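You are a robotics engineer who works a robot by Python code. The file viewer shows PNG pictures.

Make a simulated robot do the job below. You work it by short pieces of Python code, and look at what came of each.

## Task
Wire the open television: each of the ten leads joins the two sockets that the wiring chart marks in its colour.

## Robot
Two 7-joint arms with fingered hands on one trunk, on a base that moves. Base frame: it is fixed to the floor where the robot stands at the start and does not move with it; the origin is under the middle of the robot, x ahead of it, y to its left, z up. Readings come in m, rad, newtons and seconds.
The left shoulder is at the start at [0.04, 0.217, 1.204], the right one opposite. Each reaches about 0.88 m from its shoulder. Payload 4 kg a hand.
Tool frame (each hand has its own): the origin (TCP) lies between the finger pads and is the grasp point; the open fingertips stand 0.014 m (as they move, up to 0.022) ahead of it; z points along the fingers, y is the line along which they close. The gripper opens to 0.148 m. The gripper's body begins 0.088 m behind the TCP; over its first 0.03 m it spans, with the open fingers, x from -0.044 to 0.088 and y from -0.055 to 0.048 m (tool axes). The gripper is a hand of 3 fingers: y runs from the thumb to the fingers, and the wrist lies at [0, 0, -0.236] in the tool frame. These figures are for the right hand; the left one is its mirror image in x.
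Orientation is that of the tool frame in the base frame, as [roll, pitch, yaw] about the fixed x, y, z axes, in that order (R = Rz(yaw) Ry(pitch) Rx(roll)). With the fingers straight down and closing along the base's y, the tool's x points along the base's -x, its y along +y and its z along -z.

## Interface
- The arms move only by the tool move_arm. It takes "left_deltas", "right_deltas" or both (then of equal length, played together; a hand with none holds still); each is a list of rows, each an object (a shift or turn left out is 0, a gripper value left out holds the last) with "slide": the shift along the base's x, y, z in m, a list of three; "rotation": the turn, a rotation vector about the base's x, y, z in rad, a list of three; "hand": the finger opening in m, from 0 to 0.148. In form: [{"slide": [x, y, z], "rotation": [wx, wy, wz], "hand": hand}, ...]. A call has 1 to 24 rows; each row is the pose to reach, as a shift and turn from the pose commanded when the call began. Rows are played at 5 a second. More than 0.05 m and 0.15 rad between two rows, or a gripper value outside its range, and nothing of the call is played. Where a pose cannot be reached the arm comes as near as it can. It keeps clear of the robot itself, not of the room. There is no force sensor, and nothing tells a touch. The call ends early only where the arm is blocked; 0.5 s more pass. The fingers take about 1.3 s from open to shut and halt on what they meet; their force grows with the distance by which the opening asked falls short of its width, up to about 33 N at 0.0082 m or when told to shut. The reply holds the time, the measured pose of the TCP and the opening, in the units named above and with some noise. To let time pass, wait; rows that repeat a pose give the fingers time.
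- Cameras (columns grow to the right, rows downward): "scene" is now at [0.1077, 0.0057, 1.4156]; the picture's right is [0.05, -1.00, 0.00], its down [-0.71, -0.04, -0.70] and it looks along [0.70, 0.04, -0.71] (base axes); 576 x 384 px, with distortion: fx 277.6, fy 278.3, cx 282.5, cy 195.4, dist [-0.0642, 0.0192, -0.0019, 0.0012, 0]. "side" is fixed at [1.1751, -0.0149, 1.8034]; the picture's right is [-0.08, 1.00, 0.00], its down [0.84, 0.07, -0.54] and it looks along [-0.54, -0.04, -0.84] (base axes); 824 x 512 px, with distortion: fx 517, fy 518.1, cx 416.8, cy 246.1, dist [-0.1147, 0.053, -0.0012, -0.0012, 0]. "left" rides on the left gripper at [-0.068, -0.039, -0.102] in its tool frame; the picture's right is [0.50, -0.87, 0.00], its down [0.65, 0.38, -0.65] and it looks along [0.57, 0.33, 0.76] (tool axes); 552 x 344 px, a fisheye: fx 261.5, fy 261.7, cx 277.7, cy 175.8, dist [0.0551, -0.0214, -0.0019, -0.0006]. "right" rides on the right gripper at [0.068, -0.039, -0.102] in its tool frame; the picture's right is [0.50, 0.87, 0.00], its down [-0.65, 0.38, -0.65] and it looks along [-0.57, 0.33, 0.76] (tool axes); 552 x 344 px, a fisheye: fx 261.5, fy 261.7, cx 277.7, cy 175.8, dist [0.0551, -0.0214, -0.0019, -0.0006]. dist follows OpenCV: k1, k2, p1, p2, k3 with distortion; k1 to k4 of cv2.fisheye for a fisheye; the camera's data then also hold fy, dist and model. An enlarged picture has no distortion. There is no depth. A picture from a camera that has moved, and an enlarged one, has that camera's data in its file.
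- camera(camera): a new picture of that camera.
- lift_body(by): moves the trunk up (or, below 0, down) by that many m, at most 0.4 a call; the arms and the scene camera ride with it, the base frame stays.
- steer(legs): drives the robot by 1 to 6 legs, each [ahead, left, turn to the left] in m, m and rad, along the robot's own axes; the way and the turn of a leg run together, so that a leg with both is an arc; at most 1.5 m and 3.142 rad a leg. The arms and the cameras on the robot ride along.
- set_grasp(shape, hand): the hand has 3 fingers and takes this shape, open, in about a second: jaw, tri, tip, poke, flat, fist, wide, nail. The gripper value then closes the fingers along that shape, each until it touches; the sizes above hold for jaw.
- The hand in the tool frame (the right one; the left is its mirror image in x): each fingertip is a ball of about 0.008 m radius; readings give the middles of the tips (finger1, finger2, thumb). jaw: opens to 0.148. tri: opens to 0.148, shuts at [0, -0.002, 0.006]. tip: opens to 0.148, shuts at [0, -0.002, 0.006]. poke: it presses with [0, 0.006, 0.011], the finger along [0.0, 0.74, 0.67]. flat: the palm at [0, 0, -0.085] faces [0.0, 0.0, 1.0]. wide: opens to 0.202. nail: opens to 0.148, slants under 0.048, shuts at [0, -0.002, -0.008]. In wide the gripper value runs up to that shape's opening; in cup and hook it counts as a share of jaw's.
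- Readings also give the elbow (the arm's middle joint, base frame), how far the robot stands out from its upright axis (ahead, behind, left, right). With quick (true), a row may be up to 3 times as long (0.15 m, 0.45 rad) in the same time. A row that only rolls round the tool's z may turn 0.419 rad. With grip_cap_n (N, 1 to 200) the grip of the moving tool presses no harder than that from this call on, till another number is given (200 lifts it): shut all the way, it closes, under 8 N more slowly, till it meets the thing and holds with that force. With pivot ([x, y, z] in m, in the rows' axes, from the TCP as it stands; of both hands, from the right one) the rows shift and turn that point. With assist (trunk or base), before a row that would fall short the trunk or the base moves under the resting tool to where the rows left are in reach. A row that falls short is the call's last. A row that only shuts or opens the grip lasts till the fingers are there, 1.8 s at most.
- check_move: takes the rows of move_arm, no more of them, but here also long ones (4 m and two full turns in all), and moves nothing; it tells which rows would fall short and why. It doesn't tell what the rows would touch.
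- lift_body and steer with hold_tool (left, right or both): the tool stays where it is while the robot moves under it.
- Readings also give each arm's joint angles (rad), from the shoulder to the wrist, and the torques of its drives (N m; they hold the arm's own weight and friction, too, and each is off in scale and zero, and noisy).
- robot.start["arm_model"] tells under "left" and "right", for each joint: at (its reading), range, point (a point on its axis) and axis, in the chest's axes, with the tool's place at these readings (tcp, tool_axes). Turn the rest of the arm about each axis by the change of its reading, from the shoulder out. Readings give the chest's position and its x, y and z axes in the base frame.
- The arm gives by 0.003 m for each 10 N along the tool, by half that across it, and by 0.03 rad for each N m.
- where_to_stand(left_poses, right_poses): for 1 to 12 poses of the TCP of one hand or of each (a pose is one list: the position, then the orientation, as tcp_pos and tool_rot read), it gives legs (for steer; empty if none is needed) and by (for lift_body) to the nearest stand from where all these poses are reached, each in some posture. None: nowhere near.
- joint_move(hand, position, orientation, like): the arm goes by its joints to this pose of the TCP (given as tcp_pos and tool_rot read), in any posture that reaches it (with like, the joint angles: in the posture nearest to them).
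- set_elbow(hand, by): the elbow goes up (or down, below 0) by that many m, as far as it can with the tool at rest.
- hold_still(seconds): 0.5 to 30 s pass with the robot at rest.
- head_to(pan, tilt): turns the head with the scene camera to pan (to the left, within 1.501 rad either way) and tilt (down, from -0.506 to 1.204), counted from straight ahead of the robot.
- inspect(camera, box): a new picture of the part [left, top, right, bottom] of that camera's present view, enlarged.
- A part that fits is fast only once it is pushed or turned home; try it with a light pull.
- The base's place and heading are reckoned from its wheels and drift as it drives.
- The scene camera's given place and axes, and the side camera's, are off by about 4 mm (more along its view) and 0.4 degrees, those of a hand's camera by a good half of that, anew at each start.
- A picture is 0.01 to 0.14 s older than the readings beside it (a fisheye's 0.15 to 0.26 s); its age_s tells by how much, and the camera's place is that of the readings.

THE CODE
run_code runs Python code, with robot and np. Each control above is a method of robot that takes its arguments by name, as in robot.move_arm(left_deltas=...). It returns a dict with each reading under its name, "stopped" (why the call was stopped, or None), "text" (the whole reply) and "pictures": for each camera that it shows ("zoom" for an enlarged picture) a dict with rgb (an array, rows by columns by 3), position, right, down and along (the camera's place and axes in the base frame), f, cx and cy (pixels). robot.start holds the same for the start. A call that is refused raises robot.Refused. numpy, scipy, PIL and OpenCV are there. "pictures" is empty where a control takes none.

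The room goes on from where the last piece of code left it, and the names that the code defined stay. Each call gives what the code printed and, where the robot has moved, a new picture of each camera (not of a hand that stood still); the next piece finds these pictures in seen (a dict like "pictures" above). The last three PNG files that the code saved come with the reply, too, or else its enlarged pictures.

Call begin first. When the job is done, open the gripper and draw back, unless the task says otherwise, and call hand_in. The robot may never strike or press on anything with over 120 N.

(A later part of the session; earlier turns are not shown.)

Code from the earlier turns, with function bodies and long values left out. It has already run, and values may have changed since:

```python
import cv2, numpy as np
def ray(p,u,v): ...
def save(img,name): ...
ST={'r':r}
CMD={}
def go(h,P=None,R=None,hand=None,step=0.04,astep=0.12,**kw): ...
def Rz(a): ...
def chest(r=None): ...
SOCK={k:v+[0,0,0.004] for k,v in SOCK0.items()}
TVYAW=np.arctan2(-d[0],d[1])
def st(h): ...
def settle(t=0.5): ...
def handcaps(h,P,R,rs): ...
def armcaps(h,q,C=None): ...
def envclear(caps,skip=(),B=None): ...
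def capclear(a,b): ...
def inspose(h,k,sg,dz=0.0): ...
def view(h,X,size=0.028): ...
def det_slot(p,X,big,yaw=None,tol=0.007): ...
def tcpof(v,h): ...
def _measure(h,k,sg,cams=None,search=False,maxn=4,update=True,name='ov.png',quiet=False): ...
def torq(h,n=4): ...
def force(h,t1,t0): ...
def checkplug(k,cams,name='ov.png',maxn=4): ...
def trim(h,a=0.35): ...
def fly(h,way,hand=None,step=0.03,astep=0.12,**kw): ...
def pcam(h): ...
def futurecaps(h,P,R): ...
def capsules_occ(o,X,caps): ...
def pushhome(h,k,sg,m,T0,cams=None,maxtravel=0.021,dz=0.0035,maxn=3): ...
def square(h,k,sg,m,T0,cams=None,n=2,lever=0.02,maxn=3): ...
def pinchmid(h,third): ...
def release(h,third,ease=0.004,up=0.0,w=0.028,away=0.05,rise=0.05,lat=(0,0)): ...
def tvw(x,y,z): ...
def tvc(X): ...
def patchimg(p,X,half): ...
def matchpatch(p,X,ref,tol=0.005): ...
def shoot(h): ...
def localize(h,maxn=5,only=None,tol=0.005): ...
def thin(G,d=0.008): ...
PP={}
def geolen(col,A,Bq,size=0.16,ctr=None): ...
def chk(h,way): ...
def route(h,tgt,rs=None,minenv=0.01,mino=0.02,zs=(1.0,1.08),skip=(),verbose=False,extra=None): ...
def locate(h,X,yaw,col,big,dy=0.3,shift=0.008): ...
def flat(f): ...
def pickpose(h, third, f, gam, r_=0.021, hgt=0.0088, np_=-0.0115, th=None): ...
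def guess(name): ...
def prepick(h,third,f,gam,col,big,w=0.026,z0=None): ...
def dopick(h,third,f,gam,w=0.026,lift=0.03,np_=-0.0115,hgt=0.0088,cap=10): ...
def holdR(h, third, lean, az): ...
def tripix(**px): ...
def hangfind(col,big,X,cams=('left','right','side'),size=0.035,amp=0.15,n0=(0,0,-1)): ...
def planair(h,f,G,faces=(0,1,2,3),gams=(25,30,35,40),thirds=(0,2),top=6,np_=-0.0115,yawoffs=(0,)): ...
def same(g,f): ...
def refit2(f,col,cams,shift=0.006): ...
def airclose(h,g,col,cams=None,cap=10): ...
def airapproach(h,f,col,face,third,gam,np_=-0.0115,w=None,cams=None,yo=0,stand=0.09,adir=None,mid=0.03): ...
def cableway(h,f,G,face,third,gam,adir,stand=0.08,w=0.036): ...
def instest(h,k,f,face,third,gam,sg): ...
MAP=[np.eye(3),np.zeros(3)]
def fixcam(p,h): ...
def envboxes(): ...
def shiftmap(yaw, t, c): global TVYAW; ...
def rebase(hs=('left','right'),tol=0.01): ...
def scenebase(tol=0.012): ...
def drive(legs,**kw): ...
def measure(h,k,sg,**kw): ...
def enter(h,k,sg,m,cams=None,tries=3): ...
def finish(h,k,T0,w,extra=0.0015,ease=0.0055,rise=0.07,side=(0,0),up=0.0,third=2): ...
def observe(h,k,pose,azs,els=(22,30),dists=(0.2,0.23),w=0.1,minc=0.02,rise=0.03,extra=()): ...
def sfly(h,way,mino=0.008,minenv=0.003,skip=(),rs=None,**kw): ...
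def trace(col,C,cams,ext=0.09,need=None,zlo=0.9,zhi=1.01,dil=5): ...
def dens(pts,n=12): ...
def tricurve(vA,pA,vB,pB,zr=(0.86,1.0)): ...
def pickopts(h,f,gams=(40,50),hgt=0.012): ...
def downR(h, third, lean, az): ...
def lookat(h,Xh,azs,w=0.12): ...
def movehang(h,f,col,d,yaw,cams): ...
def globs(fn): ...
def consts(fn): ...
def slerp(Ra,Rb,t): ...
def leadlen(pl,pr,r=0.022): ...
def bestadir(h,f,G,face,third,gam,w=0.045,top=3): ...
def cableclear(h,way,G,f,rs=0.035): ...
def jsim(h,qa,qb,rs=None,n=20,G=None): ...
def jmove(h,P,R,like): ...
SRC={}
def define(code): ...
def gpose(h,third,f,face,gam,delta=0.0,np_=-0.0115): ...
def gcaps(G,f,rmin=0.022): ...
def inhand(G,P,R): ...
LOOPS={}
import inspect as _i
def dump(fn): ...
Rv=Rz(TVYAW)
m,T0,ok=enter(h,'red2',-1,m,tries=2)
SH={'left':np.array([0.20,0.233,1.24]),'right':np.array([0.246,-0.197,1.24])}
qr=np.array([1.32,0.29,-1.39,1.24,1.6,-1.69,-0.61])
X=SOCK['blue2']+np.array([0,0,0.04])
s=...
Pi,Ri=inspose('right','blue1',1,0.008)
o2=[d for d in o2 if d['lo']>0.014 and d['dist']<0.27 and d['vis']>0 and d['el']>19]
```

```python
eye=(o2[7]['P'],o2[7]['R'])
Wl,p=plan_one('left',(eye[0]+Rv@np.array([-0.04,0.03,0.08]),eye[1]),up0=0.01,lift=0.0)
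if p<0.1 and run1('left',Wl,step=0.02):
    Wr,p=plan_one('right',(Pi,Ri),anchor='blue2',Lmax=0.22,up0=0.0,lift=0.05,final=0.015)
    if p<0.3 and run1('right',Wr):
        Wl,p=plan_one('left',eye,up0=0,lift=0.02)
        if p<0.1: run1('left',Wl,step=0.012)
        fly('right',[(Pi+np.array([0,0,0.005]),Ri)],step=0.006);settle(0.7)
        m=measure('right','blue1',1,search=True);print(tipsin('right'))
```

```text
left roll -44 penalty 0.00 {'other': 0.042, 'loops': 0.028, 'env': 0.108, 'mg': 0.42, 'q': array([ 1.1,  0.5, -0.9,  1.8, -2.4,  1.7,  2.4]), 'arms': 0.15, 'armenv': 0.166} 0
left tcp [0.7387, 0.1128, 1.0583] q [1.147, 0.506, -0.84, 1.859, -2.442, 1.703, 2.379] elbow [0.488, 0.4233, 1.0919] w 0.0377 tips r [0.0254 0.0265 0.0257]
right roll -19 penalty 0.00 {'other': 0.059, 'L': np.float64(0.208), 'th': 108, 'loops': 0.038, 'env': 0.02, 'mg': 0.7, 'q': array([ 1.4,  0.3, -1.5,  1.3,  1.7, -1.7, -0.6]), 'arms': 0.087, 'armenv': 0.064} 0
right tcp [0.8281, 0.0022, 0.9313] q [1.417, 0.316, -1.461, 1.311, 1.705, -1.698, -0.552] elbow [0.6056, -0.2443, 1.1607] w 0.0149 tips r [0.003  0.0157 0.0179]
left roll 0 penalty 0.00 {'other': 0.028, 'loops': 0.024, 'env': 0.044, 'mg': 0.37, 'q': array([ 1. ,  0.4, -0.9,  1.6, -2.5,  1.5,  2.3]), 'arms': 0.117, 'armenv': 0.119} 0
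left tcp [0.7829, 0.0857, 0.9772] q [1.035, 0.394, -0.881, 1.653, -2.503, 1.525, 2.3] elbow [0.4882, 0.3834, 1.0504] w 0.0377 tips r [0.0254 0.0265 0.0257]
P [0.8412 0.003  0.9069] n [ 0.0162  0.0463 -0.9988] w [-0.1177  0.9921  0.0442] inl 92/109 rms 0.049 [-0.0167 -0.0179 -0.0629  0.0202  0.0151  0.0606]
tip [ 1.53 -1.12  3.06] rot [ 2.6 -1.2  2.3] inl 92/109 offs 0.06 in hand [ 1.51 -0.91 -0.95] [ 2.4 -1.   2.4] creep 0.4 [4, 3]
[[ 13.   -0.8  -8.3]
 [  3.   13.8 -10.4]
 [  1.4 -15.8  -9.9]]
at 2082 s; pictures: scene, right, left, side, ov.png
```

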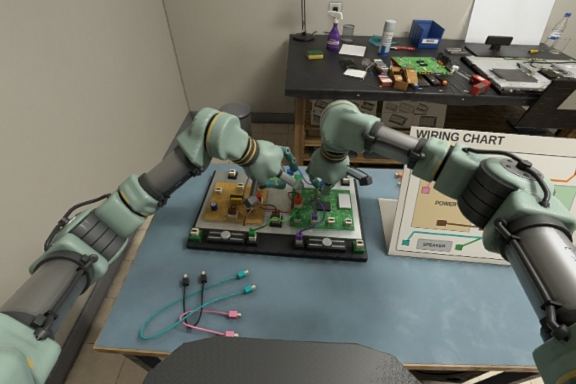

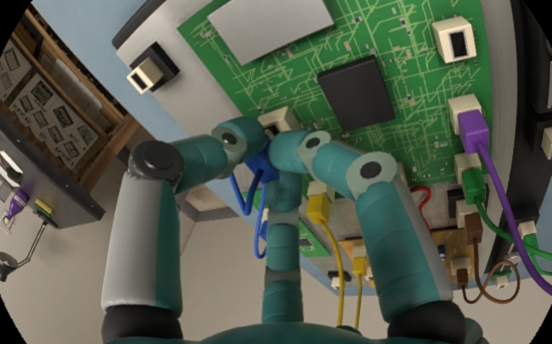

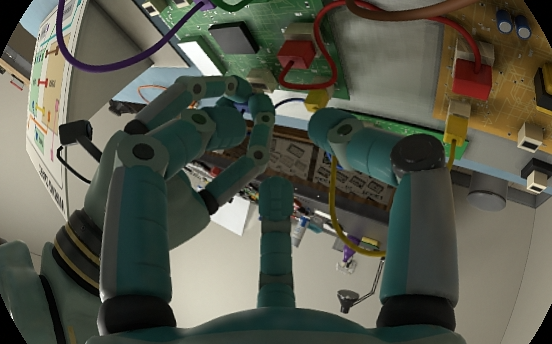

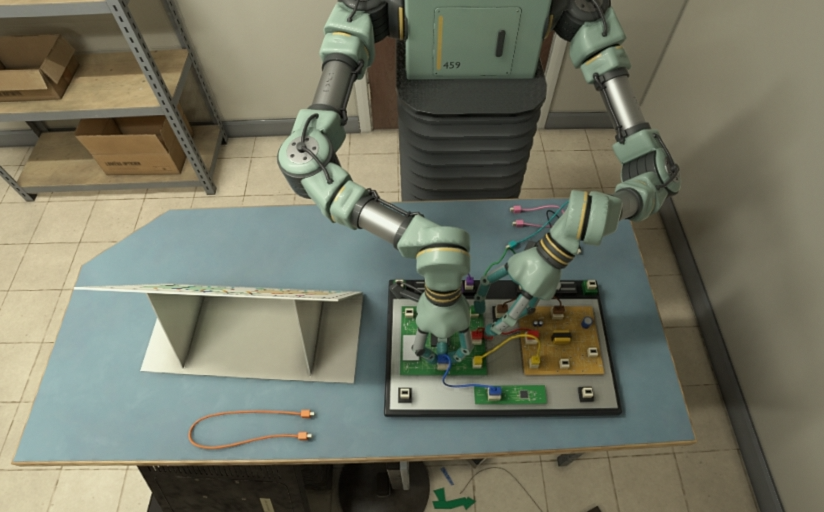

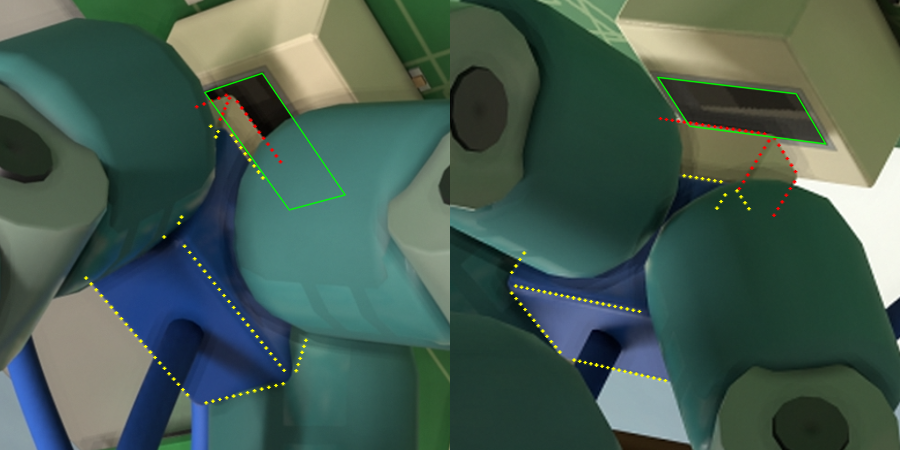

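```python
h='right';m,F=insert(h,'blue1',1,m,cap=18)
```

```text
tip [-0.   -0.64  2.69] rot [-0.6  0.2 -0.4] inl 96/108 offs 0.08 in hand [ 0.17 -0.26 -0.16] [-0.3  0.1 -0.4] creep 0.5 [4, 3]
tip [ 0.33 -0.67 -1.79] rot [-1.7  0.9  0.8] inl 77/84 offs 0.06 in hand [-0.22  0.01  0.62] [-1.1  0.8  1.2] creep 1.3 [4, 3]
  F [-1.3 -0.7  3.3]
entered
True
tip [ 1.51 -0.32 -2.07] rot [-2.3 -1.3  3.1] inl 66/78 offs 0.02 in hand [0.15 0.17 1.34] [-1.7 -1.3  3.6] creep 1.0 [3, 3]
  travel 3.0 lat [ 0.  -0.1] F [-1.5 -0.9  5.3]
tip [ 1.68  0.22 -3.7 ] rot [-2.5 -2.9  4.3] inl 69/80 offs 0.01 in hand [0.18 0.12 0.34] [-0.3 -1.5  1.1] creep 1.0 [3, 3]
  travel 6.0 lat [ 0.  -0.3] F [-1.2  0.5  8.8]
tip [ 1.25  0.19 -6.14] rot [-2.5 -1.9  4. ] inl 72/77 offs 0.02 in hand [-0.17 -0.15  0.05] [-0.1  1.1 -0.3] creep 2.9 [3, 3]
  travel 9.0 lat [ 0.3 -0.5] F [-1.   1.6  8.8]
tip [ 0.24  0.18 -7.84] rot [-2.2  1.2  4. ] inl 69/85 offs 0.07 in hand [-0.46  0.13 -0.14] [ 0.2  3.2 -0. ] creep 1.5 [3, 3]
  travel 12.0 lat [ 0.4 -0.7] F [-2.1  1.1 10.4]
tip [ 0.03  0.37 -7.89] rot [-1.5  1.4  4.5] inl 75/84 offs 0.08 in hand [-0.06  0.04  0.33] [0.6 0.3 0.4] creep 1.5 [3, 3]
  travel 14.4 lat [ 0.4 -0.9] F [-2.6  1.2 12. ]
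[[ 11.    0.7  -7.8]
 [  3.5  14.6  -9. ]
 [  4.2 -13.9  -9.4]]
at 2103 s; pictures: scene, right, side, ov.png
```

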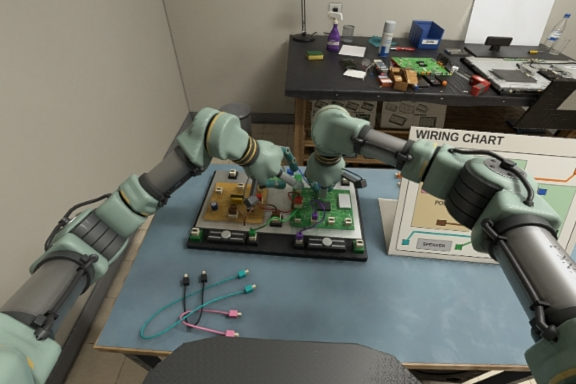

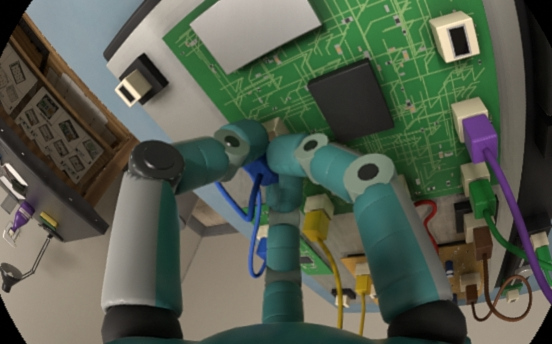

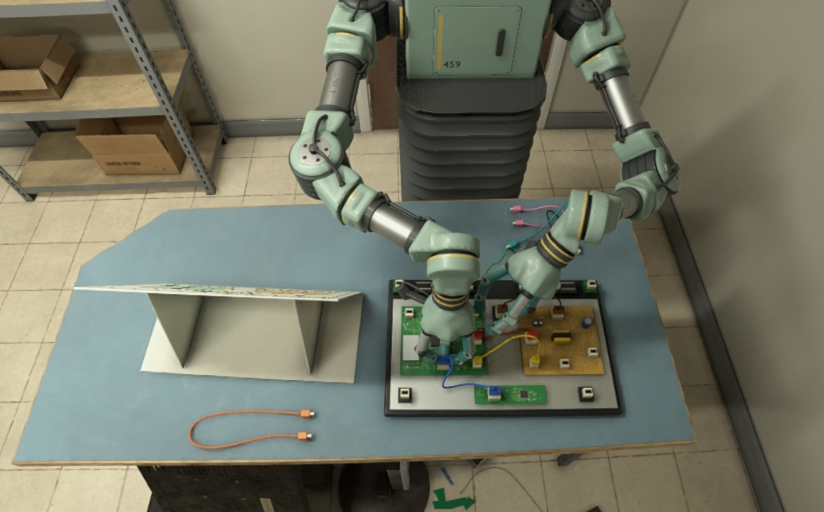

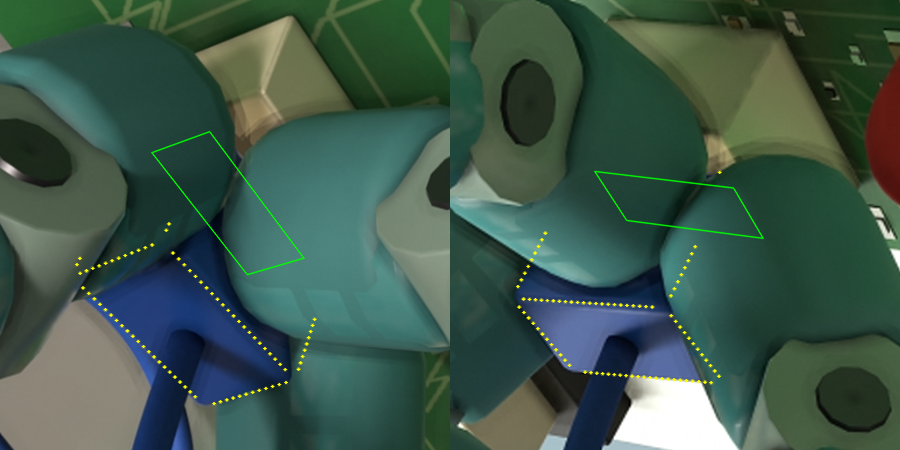

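```python
lastpush(h,T0,15,2)
release(h,'blue1',0.033)
r=checkplug('blue1',('right','left'))
```

```text
last [-3.3  0.5 15. ]
last [-5.4 -1.3 17.1]
ease [0.9 1.2 8.7]
blue1 gap 0.20 mm [-0.01 -0.01 -7.99] [-1.1  1.9 -0.6] inl 178/182
at 2115 s; pictures: scene, right, side, ov.png
```

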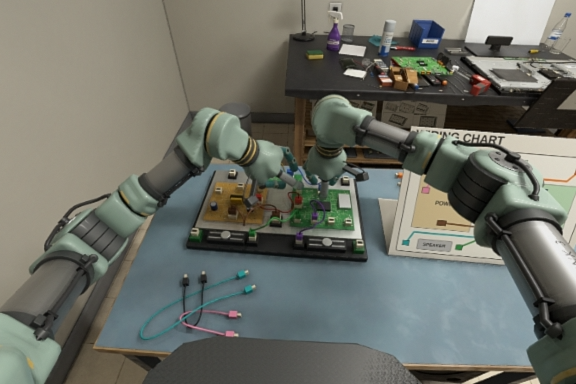

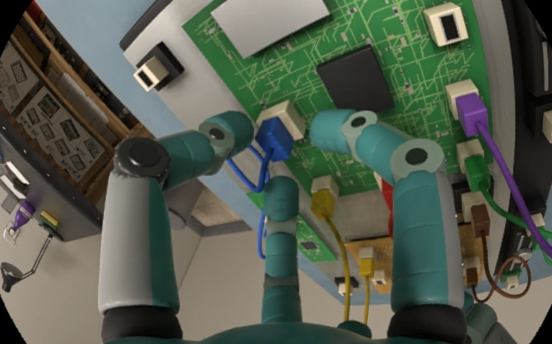

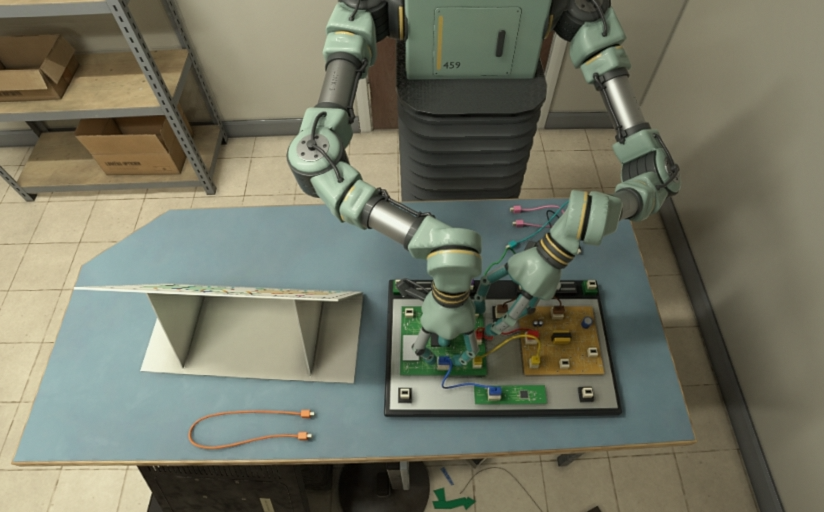

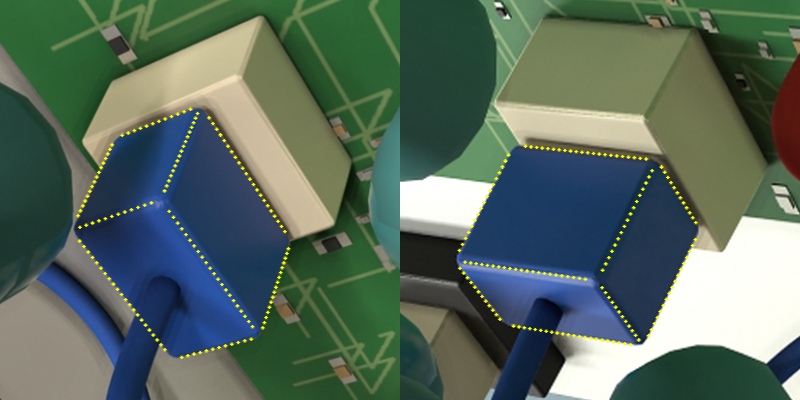

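```python
define('''
def repush(h,k,third,azw,gam=14,w=0.033,lat=(0,0),np_=-0.0135,Fmax=17):
    fs=dict(P=SOCK[k],R=sockR(1),D=DIM[BIG[k]]);fc=min(range(4),key=lambda fc:-(gpose(h,2,fs,fc,0)[1]@fdirs(h)[2])@dirv(np.radians(azw),0))
    P,R=gpose(h,third,fs,fc,np.radians(gam),0,np_)
    fly(h,[(P+np.array([0,0,0.012]),R)],step=0.005);settle(0.5)
    Pt,Rt=truepose(h,localize(h,4));e=P+np.array([0,0,0.012])-Pt;print('pose error',(e*1000).round(1))
    if np.linalg.norm(e)>0.005: e=e*0
    fly(h,[(P+e,R)],step=0.004);settle(0.5);T0=torq(h,3)
    grip(h,0.0,n=5,grip_cap_n=20);settle(0.5);print(force(h,torq(h,2),T0),[(Rz(TVYAW).T@(tipw(h,i)-SOCK[k])*1000).round(1).tolist() for i in range(3)])
    go(h,CMD[h][0]+Rz(TVYAW)@np.r_[lat,-0.003],step=0.001);lastpush(h,T0,Fmax,5)
    release(h,k,w)
''')
repush('right','blue1',0,-175,lat=(-0.0012,-0.0005))
r=checkplug('blue1',('right','left'))
```

```text
pose error [-2.4  1.9  1.5]
[-0.4 -0.8 -0.4] [[-11.8, 0.5, 16.9], [-4.5, 15.4, 13.9], [-3.2, -15.1, 14.8]]
last [-1.8  0.7  7.2]
last [-0.9  1.2  7.6]
last [-3.7 -0.1 10.8]
last [-3.6 -0.2 12.4]
last [-1.2  0.5 13.3]
ease [0.  0.3 6.3]
blue1 gap -0.22 mm [ 0.07 -0.21 -8.42] [ 0.1 -0.1  1.9] inl 136/161
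at 2143 s; pictures: scene, right, side, ov.png
```

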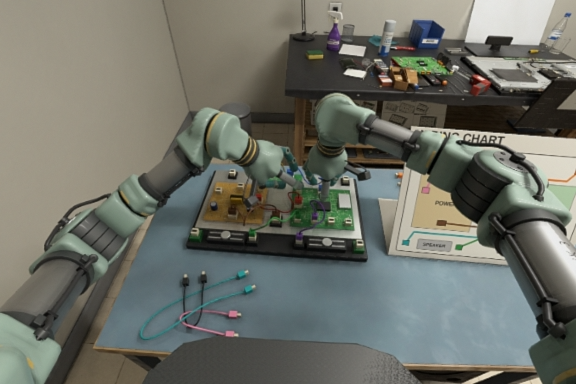

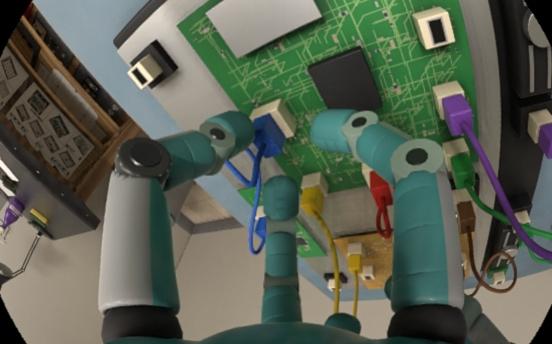

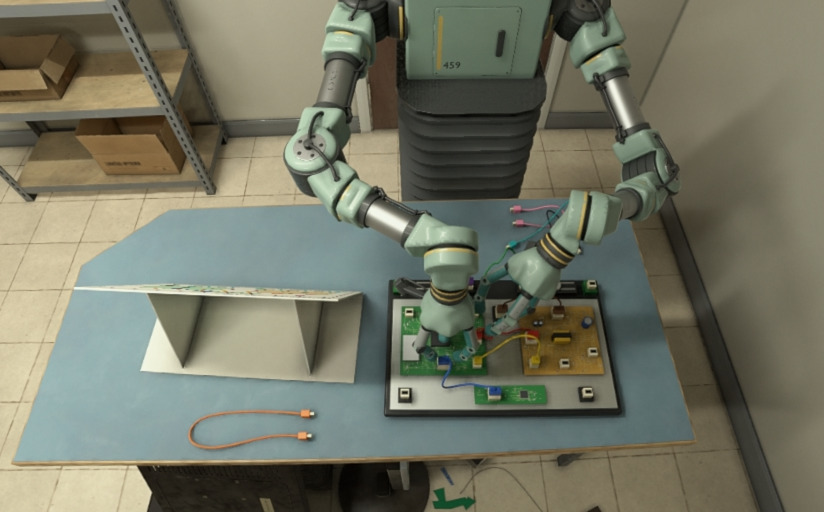

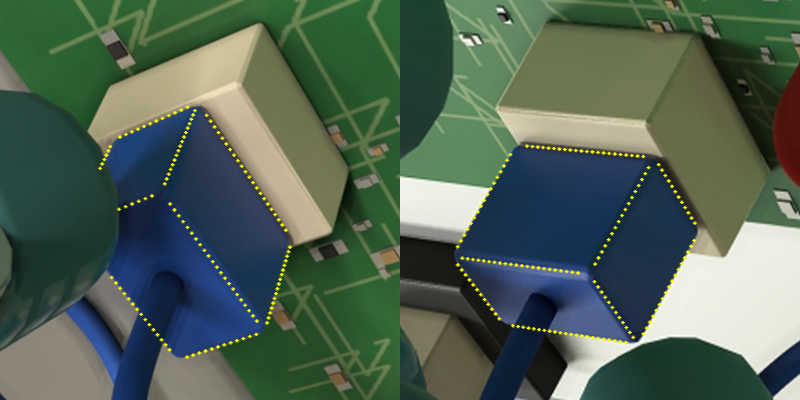

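```python
go('right',CMD['right'][0]+Rv@np.array([-0.006,0,0.03]),hand=0.04,step=0.006)
go('left',CMD['left'][0]+Rv@np.array([-0.02,0.03,0.09]),step=0.015)
go('right',CMD['right'][0]+Rv@np.array([-0.05,0,0.10]),step=0.015);settle(0.5)
W,p=plan_one('left',(np.array([0.60,0.27,1.12]),holdR('left',0,np.radians(30),np.radians(-50))),up0=0.02,lift=0)
if p<0.1: run1('left',W,step=0.025)
W,p=plan_one('right',(np.array([0.62,-0.05,1.15]),CMD['right'][1]),up0=0.02,lift=0)
if p<0.1: run1('right',W,step=0.025)
for fn in (drive,rebase,envboxes,armcaps): dump(fn)
print({k:ST['r'][k] for k in ST['r'] if 'chest' in k or 'base' in k or 'stand' in k or 'trunk' in k})
for b in envboxes():
    if 'chart' in str(b[-1]) or 'chart' in str(b[0]) or 'table' in str(b): print(b)
```

```text
left roll 278 penalty 0.06 {'other': 0.041, 'loops': 0.083, 'env': 0.146, 'mg': 0.11, 'q': array([ 2.2,  0.4, -2.2,  1.6, -1.8,  2.2, -2.9]), 'arms': 0.078, 'armenv': 0.186} 199
left tcp [0.6001, 0.2692, 1.1206] q [2.175, 0.372, -2.142, 1.632, -1.792, 2.231, -2.868] elbow [0.4767, 0.3731, 1.3965] w 0.0377 tips r [0.0254 0.0265 0.0257]
right roll 0 penalty 0.00 {'other': 0.067, 'loops': 0.085, 'env': 0.1, 'mg': 0.43, 'q': array([ 2. ,  0.6, -1.6,  2.1,  2.4, -2. ,  0.1]), 'arms': 0.072, 'armenv': 0.187} 0
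right tcp [0.621, -0.0498, 1.151] q [2.051, 0.557, -1.573, 2.082, 2.431, -1.937, 0.096] elbow [0.5489, -0.3332, 1.3625] w 0.0395 tips r [0.0281 0.0283 0.0278]
drive : upd robot steer () 'legs' legs kw () () =>r; print r 'stopped' [] problems r () r 'robot x, y, heading' [] r 'chest position' [] () resync 'left' () resync 'right' () r RET

rebase : =>A; =>Bq; hs =>h; localize h 5 tol ('tol',) () =>L; print h, L 'ks' [] round L 'rms' [] 3 () L 'x' [] 1000 * () len L 'ks' [] () 3 bool(>=) ? L 'rms' [] 0.12 bool(<) ? L 'ks' [] =>k; isinstance k str () ? SOCK k [] tvw k 883.2 () () =>X, A; append X () Bq append L 'dR' [] T X, L 'c' [] - L 't' [] - @ L 'c' [] + () A ? print 'no fix' () RET np array A () =>A; np array Bq () =>Bq, A; mean 0 () =>c, Bq; mean 0 () c - =>t; 0 t 2 A, c - =>a, Bq; Bq mean 0 () - =>b; np sum a None None 0 [] b None None 1 [] * a None None 1 [] b None None 0 [] * - () np sum a None None None 2 [] 2 ** () / =>yaw; print 'map shift' t 1000 * yaw 1000 * () shiftmap yaw, t c () RET

envboxes : _envboxes () n c R hf =>n, c; =>R, hf; n ('table', 'chart', 'chartbk') ? n MAP 0 [] c @ MAP 1 [] + MAP 0 [] R @ hf n, c R, hf =>hf; =>R; =>c; =>n; RET =>hf; =>R; =>c; =>n;

armcaps : C ? chest () =>Cp, CR; fk h, q () =>p, R; =>pts, axs; Cp, pts CR T @ + =>W; W 1 [] W 3 [] 0.065 W 3 [] W 3 [] 0.08 W 3 [] W 5 [] 0.055 RET

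{'trunk travel left (down, up)': [-0.383, 0.123], 'stands out': [0.565, 0.276, 0.402, 0.444], 'chest position': [0.1856, 0.0136, 1.2113], 'chest axes': [[0.9942, 0.1079, -0.0044], [-0.1079, 0.9942, 0.0002], [0.0044, 0.0003, 1.0]]}
('table', array([ 0.7201, -0.1304,  0.8299]), array([[ 0.9933, -0.116 ,  0.    ],
       [ 0.116 ,  0.9933,  0.    ],
       [ 0.    ,  0.    ,  1.    ]]), array([0.285, 0.64 , 0.02 ]))
('chart', array([ 0.7704, -0.3723,  0.982 ]), array([[ 0.8618, -0.0472,  0.505 ],
       [ 0.0407,  0.9989,  0.0239],
       [-0.5055,  0.    ,  0.8628]]), array([0.006, 0.218, 0.158]))
('chartbk', array([ 0.8304, -0.3702,  0.93  ]), array([[ 0.9989, -0.0472,  0.    ],
       [ 0.0472,  0.9989,  0.    ],
       [ 0.    ,  0.    ,  1.    ]]), array([0.06, 0.15, 0.1 ]))
at 2202 s; pictures: scene, right, left, side
```

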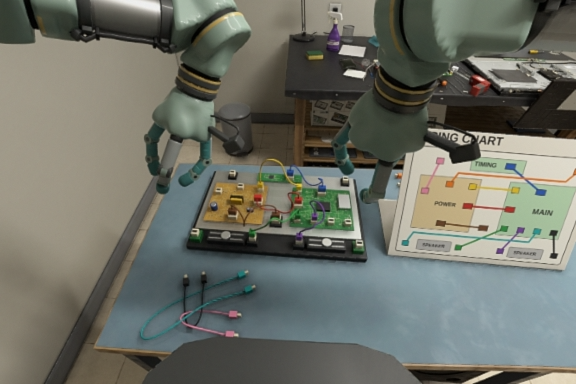

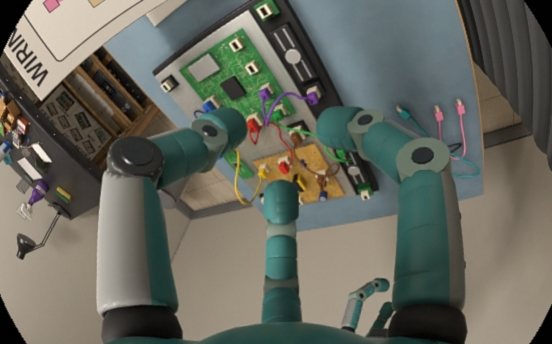

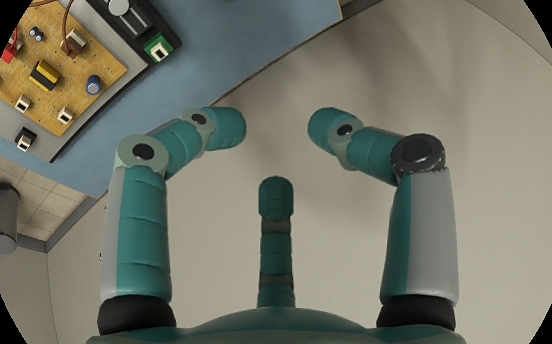

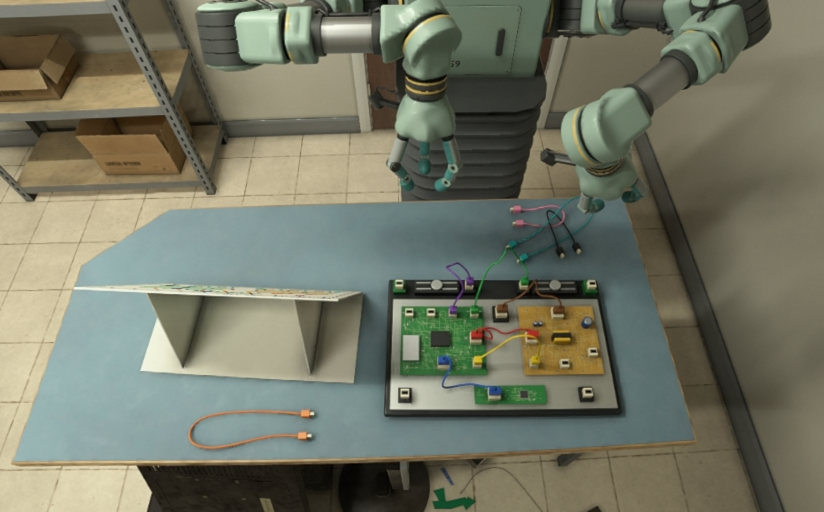

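```python
X=(SOCK['blue1']+SOCK['blue2'])/2+np.array([0,0,0.02])
vs=view('side',X,0.13);vc=view('scene',X,0.13);save(vs['rgb'],'a.png');save(vc['rgb'],'b.png')
z=robot.inspect(camera='side',box=[360,20,600,230])['pictures']['zoom'];save(z['rgb'],'c.png');zs=z
print(ST['r']['robot x, y, heading'])
fo=guess('orangeA');P,R=pickpose('right',0,flat(fo),np.radians(60))
from scipy.spatial.transform import Rotation as Ro
r=robot.where_to_stand(right_poses=[list(P)+list(Ro.from_matrix(R).as_euler('xyz'))]);print(r['text'][:600])
```

```text
[0.1815, 0.015, 0.112]
legs: [[0.0, -0.3, 0.0], [0.0, 0.0, 1.047]]
by: -0.1
at 2202 s; pictures: scene, side, a.png, b.png, c.png
```

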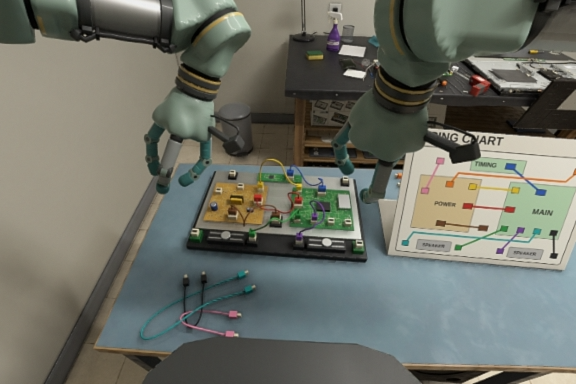

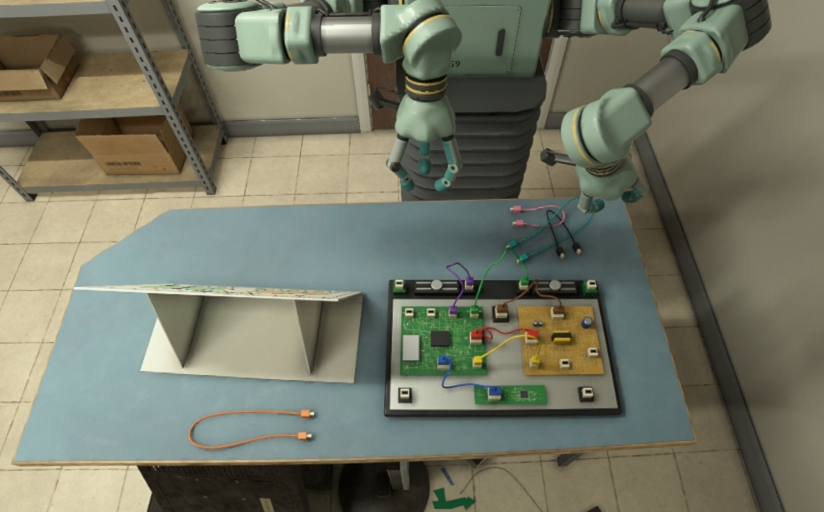

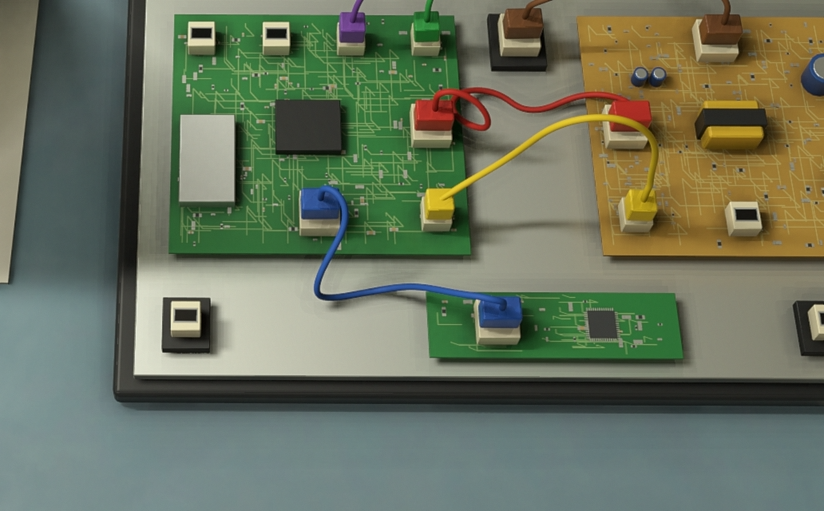

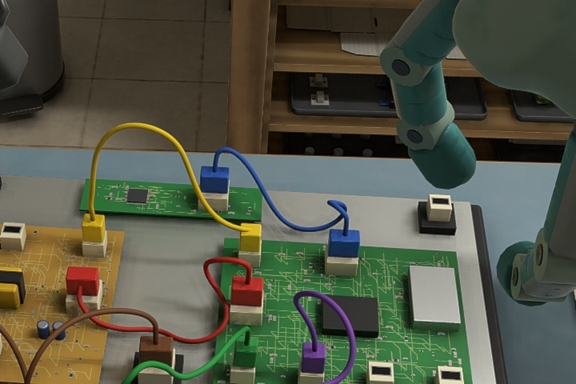

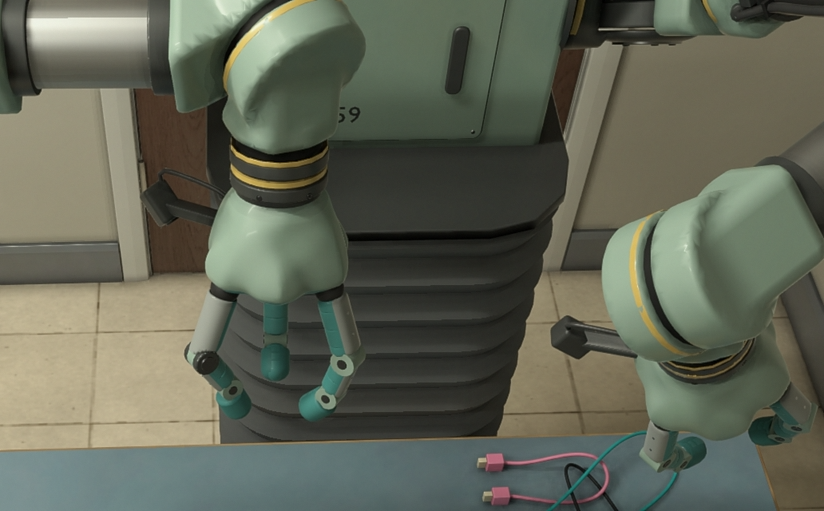

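```python
c=tricurve2(vs,[(320,193),(330,190),(345,205),(338,245),(320,285),(328,297),(370,292),(420,287),(470,295),(503,305)],vc,[(345,236),(345,215),(335,202),(345,207),(335,222),(305,229),(275,210),(250,175),(228,151),(215,158),(215,172)],n=10)
LOOPS['blue']=np.array(c)
pc=robot.camera(camera='scene')['pictures']['scene']
zc=robot.inspect(camera='scene',box=[100,300,460,384])['pictures']['zoom'];save(zc['rgb'],'a.png')
def tri2(vA,a,vB,b):
    ra=ray(vA,*a);rb=ray(vB,*b);da=np.array(ra[1] if isinstance(ra,tuple) else ra);db=np.array(rb[1] if isinstance(rb,tuple) else rb);oa=np.array(vA['position']);ob=np.array(vB['position'])
    s=np.linalg.lstsq(np.c_[da,-db],ob-oa,rcond=None)[0];return (oa+da*s[0]+ob+db*s[1])/2,np.linalg.norm(oa+da*s[0]-ob-db*s[1])
for a,b in (((513,86),(183,340)),((524,76),(140,357))):
    sa=((a[0]-360)*824/240,0)
print(tripix(side=(513.5,113.5),scene=(183,340)))
print(zc['rgb'].shape)
```

```text
length 0.204 [(163, -110, 912), (171, -103, 931), (189, -102, 918), (205, -109, 901), (208, -104, 881), (205, -81, 880), (207, -61, 894), (215, -47, 912), (223, -30, 926), (221, -19, 911)]
tri [0.3693 0.1348 1.0838] [21.4 21.4]
[0.3693 0.1348 1.0838]
(384, 576, 3)
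at 2202 s; pictures: a.png
```

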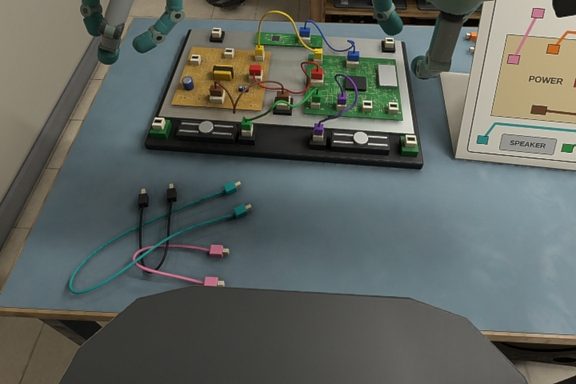

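```python
b0=np.array([0.1815,0.015,0]);Rb=Rz(0.112)
for a,b in (((485,231),(185,287)),((530,225),(133,300)),((563,195),(80,347)),((567,160),(80,347))):
    X,e=tri2(zs,a,zc,b);print((Rb.T@(X-b0)).round(3),round(e,4))
# table's near edge in the robot's frame
for n,c,R,hf in envboxes():
    if n=='table': print([(Rb.T@(c+R@np.array([-hf[0],y,0])-b0)).round(3) for y in (-0.3,0,0.3,0.6)])
```

```text
[0.206 0.081 1.085] 0.0111
[0.196 0.12  1.082] 0.0077
[0.165 0.149 1.086] 0.0008
[0.16  0.141 1.117] 0.0099
[array([ 0.235, -0.506,  0.83 ]), array([ 0.234, -0.206,  0.83 ]), array([0.233, 0.094, 0.83 ]), array([0.231, 0.394, 0.83 ])]
at 2202 s; pictures: none, as the robot has not moved
```

```python
dump(chest)
define('''
import contextlib
@contextlib.contextmanager
def standat(ahead=0,left=0,turn=0,dz=0):
    r=ST['r'];old=(r['chest position'],r['chest axes']);x,y,hd=r['robot x, y, heading'];b=np.array([x,y,0.]);b2=b+Rz(hd)@np.array([ahead,left,0.]);Q=Rz(turn);sh=dict(SH)
    r['chest position']=list(b2+Q@(np.array(old[0])-b)+np.array([0,0,dz]));r['chest axes']=[list(Q@np.array(a)) for a in old[1]]
    setsh()
    try: yield
    finally: r['chest position'],r['chest axes']=old;setsh()
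def setsh():
    for h in ('left','right'): SH[h]=armcaps(h,np.array(ST['r'][h+'_joint angles']))[0][0]
def reverse(f,yaw=0):
    """the plug seen as if its back were its nose"""
    c=f['P']-f['R'][:,2]*f['D'][2]/2;R=Rz(np.radians(yaw))@f['R']@np.diag([-1.,1,-1]);return dict(f,P=c+R[:,2]*f['D'][2]/2,R=R)
''')
setsh();print(SH)
fo=flat(guess('orangeA'));print(fo['P'],fo['R'].round(2))
for stn in ((0,0.12,0.45,-0.1),(0,0.15,0.55,-0.05),(0,0.08,0.6,-0.05)):
  with standat(*stn):
    for gm,yw in ((45,0),(45,8),(55,0)):
      for third in (0,2):
        P,R=pickpose('right',third,reverse(fo,yw),np.radians(gm))
        S=[q for q in iksols('right',P,R,False) if q[5]<0]
        hc=handcaps('right',P,R,[0.021]*3)
        print(stn,gm,yw,third,envclear(hc,skip=('table',)),[(q.round(1).tolist(),round(margin('right',q),2),envclear(armcaps('right',q)),round(capclear(armcaps('right',q),loopcaps()),3)) for q in S[:1]])
```

```text
chest : r ? ST 'r' [] =>r; np array r 'chest position' [] () np array r 'chest axes' [] () T RET

{'left': array([0.1973, 0.2314, 1.2124]), 'right': array([ 0.244 , -0.1992,  1.2119])}
[ 0.9451 -0.2306  0.8569] [[-1.    0.   -0.06]
 [-0.06  0.    1.  ]
 [ 0.    1.    0.  ]]
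(0, 0.12, 0.45, -0.1) 45 0 0 (0.0146, 'chartbk') [([1.5, 0.9, -1.8, 0.7, 1.6, -2.0, -2.7], 0.34, (-0.0059, 'chart'), 0.096)]
(0, 0.12, 0.45, -0.1) 45 0 2 (0.0031, 'chartbk') [([1.1, 0.4, 0.7, 0.7, -0.6, -1.9, -1.4], 0.68, (0.0186, 'plug_purple2'), -0.047)]
(0, 0.12, 0.45, -0.1) 45 8 0 (0.0077, 'chartbk') [([1.2, 0.3, 1.0, 0.9, -1.0, -1.6, 2.4], 0.59, (-0.0024, 'plug_purple2'), -0.046)]
(0, 0.12, 0.45, -0.1) 45 8 2 (-0.0079, 'chartbk') [([1.5, 1.0, -1.7, 0.9, 1.6, -2.0, -0.6], 0.83, (-0.019, 'chart'), 0.094)]
(0, 0.12, 0.45, -0.1) 55 0 0 (0.0139, 'chartbk') [([1.4, 0.4, 1.2, 0.7, -1.2, -1.6, 2.6], 0.39, (0.0346, 'chart'), -0.009)]
(0, 0.12, 0.45, -0.1) 55 0 2 (-0.0182, 'chartbk') [([1.5, 1.0, -1.6, 0.7, 1.7, -2.0, -0.7], 0.66, (-0.027, 'chart'), 0.113)]
(0, 0.15, 0.55, -0.05) 45 0 0 (0.0146, 'chartbk') [([1.1, 0.5, 1.2, 0.7, -1.2, -1.5, 2.6], 0.36, (0.0475, 'plug_purple2'), -0.014)]
(0, 0.15, 0.55, -0.05) 45 0 2 (0.0031, 'chartbk') [([1.2, 1.1, -1.3, 0.7, 1.4, -1.9, -0.7], 0.68, (0.0045, 'chart'), 0.087)]
(0, 0.15, 0.55, -0.05) 45 8 0 (0.0077, 'chartbk') [([1.0, 0.4, 1.1, 0.9, -0.9, -1.5, 2.4], 0.62, (0.0141, 'plug_purple2'), -0.026)]
(0, 0.15, 0.55, -0.05) 45 8 2 (-0.0079, 'chartbk') [([1.3, 1.2, -1.5, 0.9, 1.4, -1.8, -0.7], 0.91, (-0.0091, 'chart'), 0.094)]
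(0, 0.15, 0.55, -0.05) 55 0 0 (0.0139, 'chartbk') [([1.1, 0.6, 1.1, 0.7, -0.9, -1.6, 2.6], 0.4, (0.0361, 'chart'), -0.007)]
(0, 0.15, 0.55, -0.05) 55 0 2 (-0.0182, 'chartbk') [([1.3, 1.1, -1.4, 0.7, 1.6, -1.8, -0.8], 0.65, (-0.0174, 'chart'), 0.11)]
(0, 0.08, 0.6, -0.05) 45 0 0 (0.0146, 'chartbk') [([1.3, 1.1, -1.5, 0.9, 1.6, -2.1, -2.5], 0.53, (-0.0268, 'chart'), 0.102)]
(0, 0.08, 0.6, -0.05) 45 0 2 (0.0031, 'chartbk') [([0.9, 0.5, 0.8, 0.9, -0.5, -1.9, -1.3], 0.89, (0.0137, 'plug_purple2'), -0.05)]
(0, 0.08, 0.6, -0.05) 45 8 0 (0.0077, 'chartbk') [([0.9, 0.4, 0.9, 1.1, -0.7, -1.7, 2.5], 0.5, (-0.0137, 'plug_purple2'), -0.064)]
(0, 0.08, 0.6, -0.05) 45 8 2 (-0.0079, 'chartbk') [([0.8, 0.4, 0.8, 1.1, -0.4, -1.9, -1.5], 0.85, (-0.0097, 'knobR'), -0.044)]
(0, 0.08, 0.6, -0.05) 55 0 0 (0.0139, 'chartbk') [([1.1, 0.4, 1.2, 0.9, -0.8, -1.7, 2.6], 0.42, (0.0389, 'chart'), -0.03)]
(0, 0.08, 0.6, -0.05) 55 0 2 (-0.0182, 'chartbk') [([1.0, 0.5, 0.9, 0.9, -0.4, -2.0, -1.4], 0.89, (0.0293, 'chart'), -0.037)]
at 2202 s; pictures: none, as the robot has not moved
```

```python
q=np.array(ST['r']['right_joint angles']);ac=armcaps('right',q);L1=np.linalg.norm(ac[0][1]-ac[0][0]);L2=np.linalg.norm(ac[2][1]-ac[2][0]);print(L1,L2)
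def swivcaps(h,W,ang):
    S=SH[h];d=np.linalg.norm(W-S)
    if d>L1+L2-0.003: return None
    u=(W-S)/d;a=(L1**2-L2**2+d*d)/(2*d);r=np.sqrt(L1**2-a*a);up=np.array([0,0,1.])-u*u[2];up/=np.linalg.norm(up);out=np.cross(u,up)*(1 if h=='right' else -1)
    E=S+u*a+r*(up*np.cos(ang)+out*np.sin(ang));return [(S,E,0.065),(E,E,0.08),(E,W,0.055)]
B=envboxes();LC=loopcaps()
for gm,yw in ((42,0),(48,0),(42,-8)):
  P,R=pickpose('right',0,reverse(fo,yw),np.radians(gm));W=P-0.236*R[:,2];print(gm,yw,W.round(3),envclear(handcaps('right',P,R,[0.021]*3),skip=('table',)))
  for stn in ((0,0.15,0.5,-0.05),(0,0.2,0.55,-0.1),(0,0.2,0.7,-0.05),(0,0.25,0.7,-0.1),(0,0.25,0.85,-0.1),(0,0.15,0.7,-0.05)):
    with standat(*stn):
        row=[]
        for an in (0,30,60,90):
            c=swivcaps('right',W,np.radians(an));row.append(None if c is None else (int(envclear(c,B=B)[0]*1000),int(capclear(c,LC)*1000)))
        print('  ',stn,'reach %.3f'%np.linalg.norm(W-SH['right']),row)
```

```text
0.366454321404134 0.27935301944159524
42 0 [ 0.935 -0.06   1.028] (0.0147, 'chartbk')
   (0, 0.15, 0.5, -0.05) reach 0.631 [(47, 87), (33, 88), (21, 86), (16, 71)]
   (0, 0.2, 0.55, -0.1) reach 0.629 [(57, 76), (43, 75), (32, 63), (28, 42)]
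   (0, 0.2, 0.7, -0.05) reach 0.624 [(59, 87), (45, 88), (33, 83), (29, 56)]
   (0, 0.25, 0.7, -0.1) reach 0.634 [(69, 62), (59, 56), (52, 40), (50, 16)]
   (0, 0.25, 0.85, -0.1) reach 0.629 [(72, 74), (61, 66), (53, 45), (51, 15)]
   (0, 0.15, 0.7, -0.05) reach 0.608 [(51, 91), (29, 91), (10, 90), (3, 85)]
48 0 [ 0.936 -0.079  1.046] (0.0144, 'chartbk')
   (0, 0.15, 0.5, -0.05) reach 0.631 [(30, 108), (18, 110), (7, 104), (3, 85)]
   (0, 0.2, 0.55, -0.1) reach 0.632 [(40, 81), (29, 81), (20, 71), (16, 52)]
   (0, 0.2, 0.7, -0.05) reach 0.626 [(43, 107), (29, 108), (20, 93), (16, 67)]
   (0, 0.25, 0.7, -0.1) reach 0.639 [(52, 58), (45, 54), (40, 41), (39, 23)]
   (0, 0.25, 0.85, -0.1) reach 0.635 [(55, 70), (47, 64), (41, 47), (39, 22)]
   (0, 0.15, 0.7, -0.05) reach 0.609 [(34, 112), (15, 113), (-1, 112), (-8, 100)]
42 -8 [ 0.96  -0.061  1.028] (0.0206, 'chartbk')
   (0, 0.15, 0.5, -0.05) reach 0.655 [None, None, None, None]
   (0, 0.2, 0.55, -0.1) reach 0.653 [None, None, None, None]
   (0, 0.2, 0.7, -0.05) reach 0.647 [None, None, None, None]
   (0, 0.25, 0.7, -0.1) reach 0.658 [None, None, None, None]
   (0, 0.25, 0.85, -0.1) reach 0.652 [None, None, None, None]
   (0, 0.15, 0.7, -0.05) reach 0.632 [(55, 91), (41, 90), (28, 78), (24, 56)]
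at 2202 s; pictures: none, as the robot has not moved
```

```python
dump(shiftmap);dump(guess);dump(view);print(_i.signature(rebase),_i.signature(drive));print(MAP)
```

```text
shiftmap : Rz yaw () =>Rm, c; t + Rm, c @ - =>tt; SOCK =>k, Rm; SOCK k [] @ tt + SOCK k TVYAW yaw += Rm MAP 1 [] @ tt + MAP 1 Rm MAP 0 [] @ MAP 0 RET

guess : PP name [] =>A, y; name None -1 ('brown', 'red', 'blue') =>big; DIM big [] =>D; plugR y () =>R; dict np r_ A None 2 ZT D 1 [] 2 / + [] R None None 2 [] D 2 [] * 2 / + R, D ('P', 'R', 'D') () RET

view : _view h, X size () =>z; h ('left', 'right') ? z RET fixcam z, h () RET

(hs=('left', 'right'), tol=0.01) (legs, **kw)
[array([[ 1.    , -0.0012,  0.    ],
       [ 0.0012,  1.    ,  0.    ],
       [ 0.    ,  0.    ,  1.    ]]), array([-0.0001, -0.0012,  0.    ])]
at 2202 s; pictures: none, as the robot has not moved
```

```python
dump(fixcam)
if '_shiftmap0' not in globals(): _shiftmap0=shiftmap
def shiftmap(yaw,t,c):
    _shiftmap0(yaw,t,c);Rm=Rz(yaw);tt=t+c-Rm@c
    for n in LOOPS: LOOPS[n]=LOOPS[n]@Rm.T+tt
    for n in PP:
        A,y=PP[n];A=np.array(A,float);A2=Rm@np.r_[A[:2],0]+tt;A[:2]=A2[:2];PP[n]=(A,y+yaw)
    globals()['Rv']=Rz(TVYAW)
print(PP['orangeA'])
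r=drive([[0,0.2,0]]);r=drive([[0,0,0.7]]);setsh();st('left');st('right')
```

```text
fixcam : _fixcam p, h () =>q; h 'side' bool(==) ? MAP 0 [] q 'position' [] @ MAP 1 [] + q 'position' MAP 0 [] camR q () @ T q 'right' q 'down' q 'along' q RET

(array([ 0.9456, -0.2385,  0.86  ]), np.float64(1.629236042283763))
stopped in leg 1: the robot was blocked (the scanner: something stands in the base's way); the commanded pose is now the measured one ["stopped in leg 1: the robot was blocked (the scanner: something stands in the base's way); the commanded pose is now the measured one"] [0.1702, 0.0763, 0.108] [0.1798, 0.0791, 1.211]
stopped in leg 1: the robot was blocked (the scanner: something stands in the base's way); the commanded pose is now the measured one ["stopped in leg 1: the robot was blocked (the scanner: something stands in the base's way); the commanded pose is now the measured one"] [0.175, 0.0805, 0.565] [0.1778, 0.082, 1.2098]
left tcp [0.437, 0.494, 1.1196] q [2.173, 0.37, -2.142, 1.63, -1.794, 2.231, -2.868] elbow [0.2836, 0.5346, 1.3961] w 0.0377 tips r [0.0254 0.0265 0.0257]
right tcp [0.5952, 0.2161, 1.1507] q [2.051, 0.557, -1.573, 2.08, 2.429, -1.937, 0.094] elbow [0.6585, -0.0702, 1.3593] w 0.0395 tips r [0.0281 0.0283 0.0278]
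at 2217 s; pictures: scene, right, left, side
```

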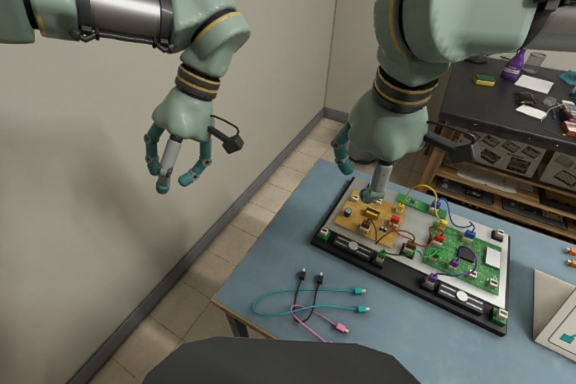

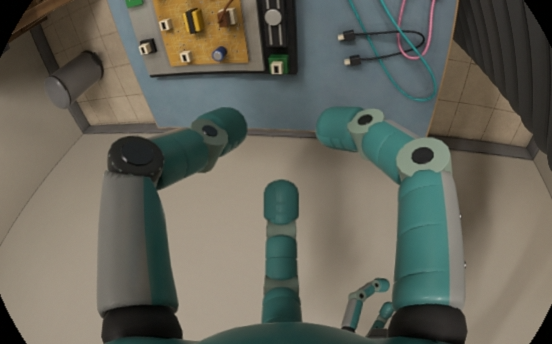

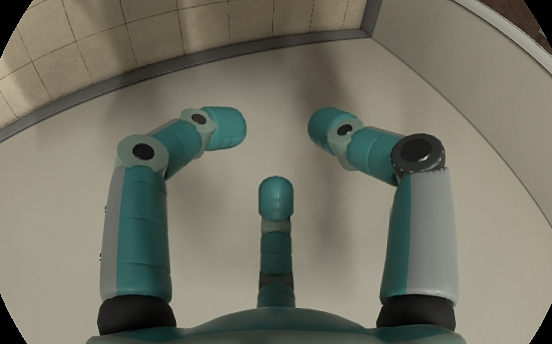

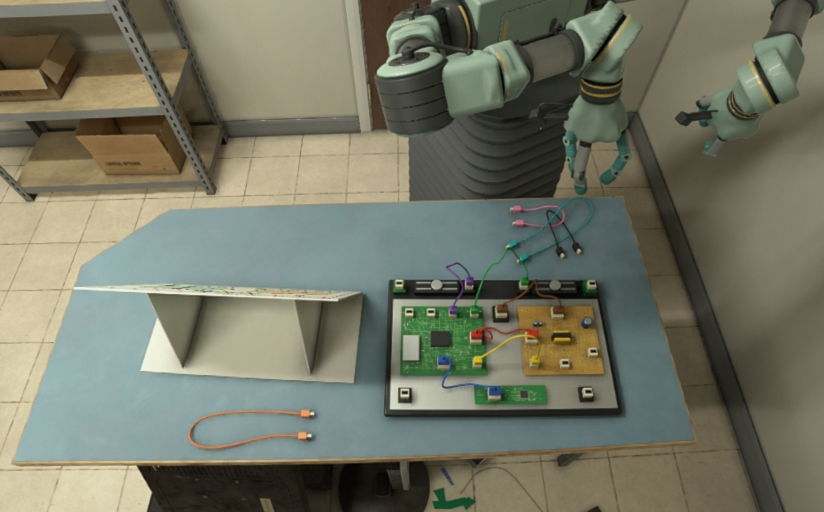

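```python
W,p=plan_one('right',(SOCK['red2']+np.array([-0.05,0,0.21]),holdR('right',0,np.radians(25),np.radians(20))),up0=0.0,lift=0)
print(CMD['right'][1].round(2),W[-1][1].round(2))
```

```text
right roll -169 penalty 3.23 {'other': 0.134, 'loops': 0.071, 'env': 0.143, 'ik': 'no'} 199
[[-0.47 -0.86  0.21]
 [-0.86  0.5   0.12]
 [-0.21 -0.12 -0.97]] [[ 0.57  0.72 -0.4 ]
 [ 0.74 -0.66 -0.14]
 [-0.37 -0.21 -0.91]]
at 2217 s; pictures: none, as the robot has not moved
```

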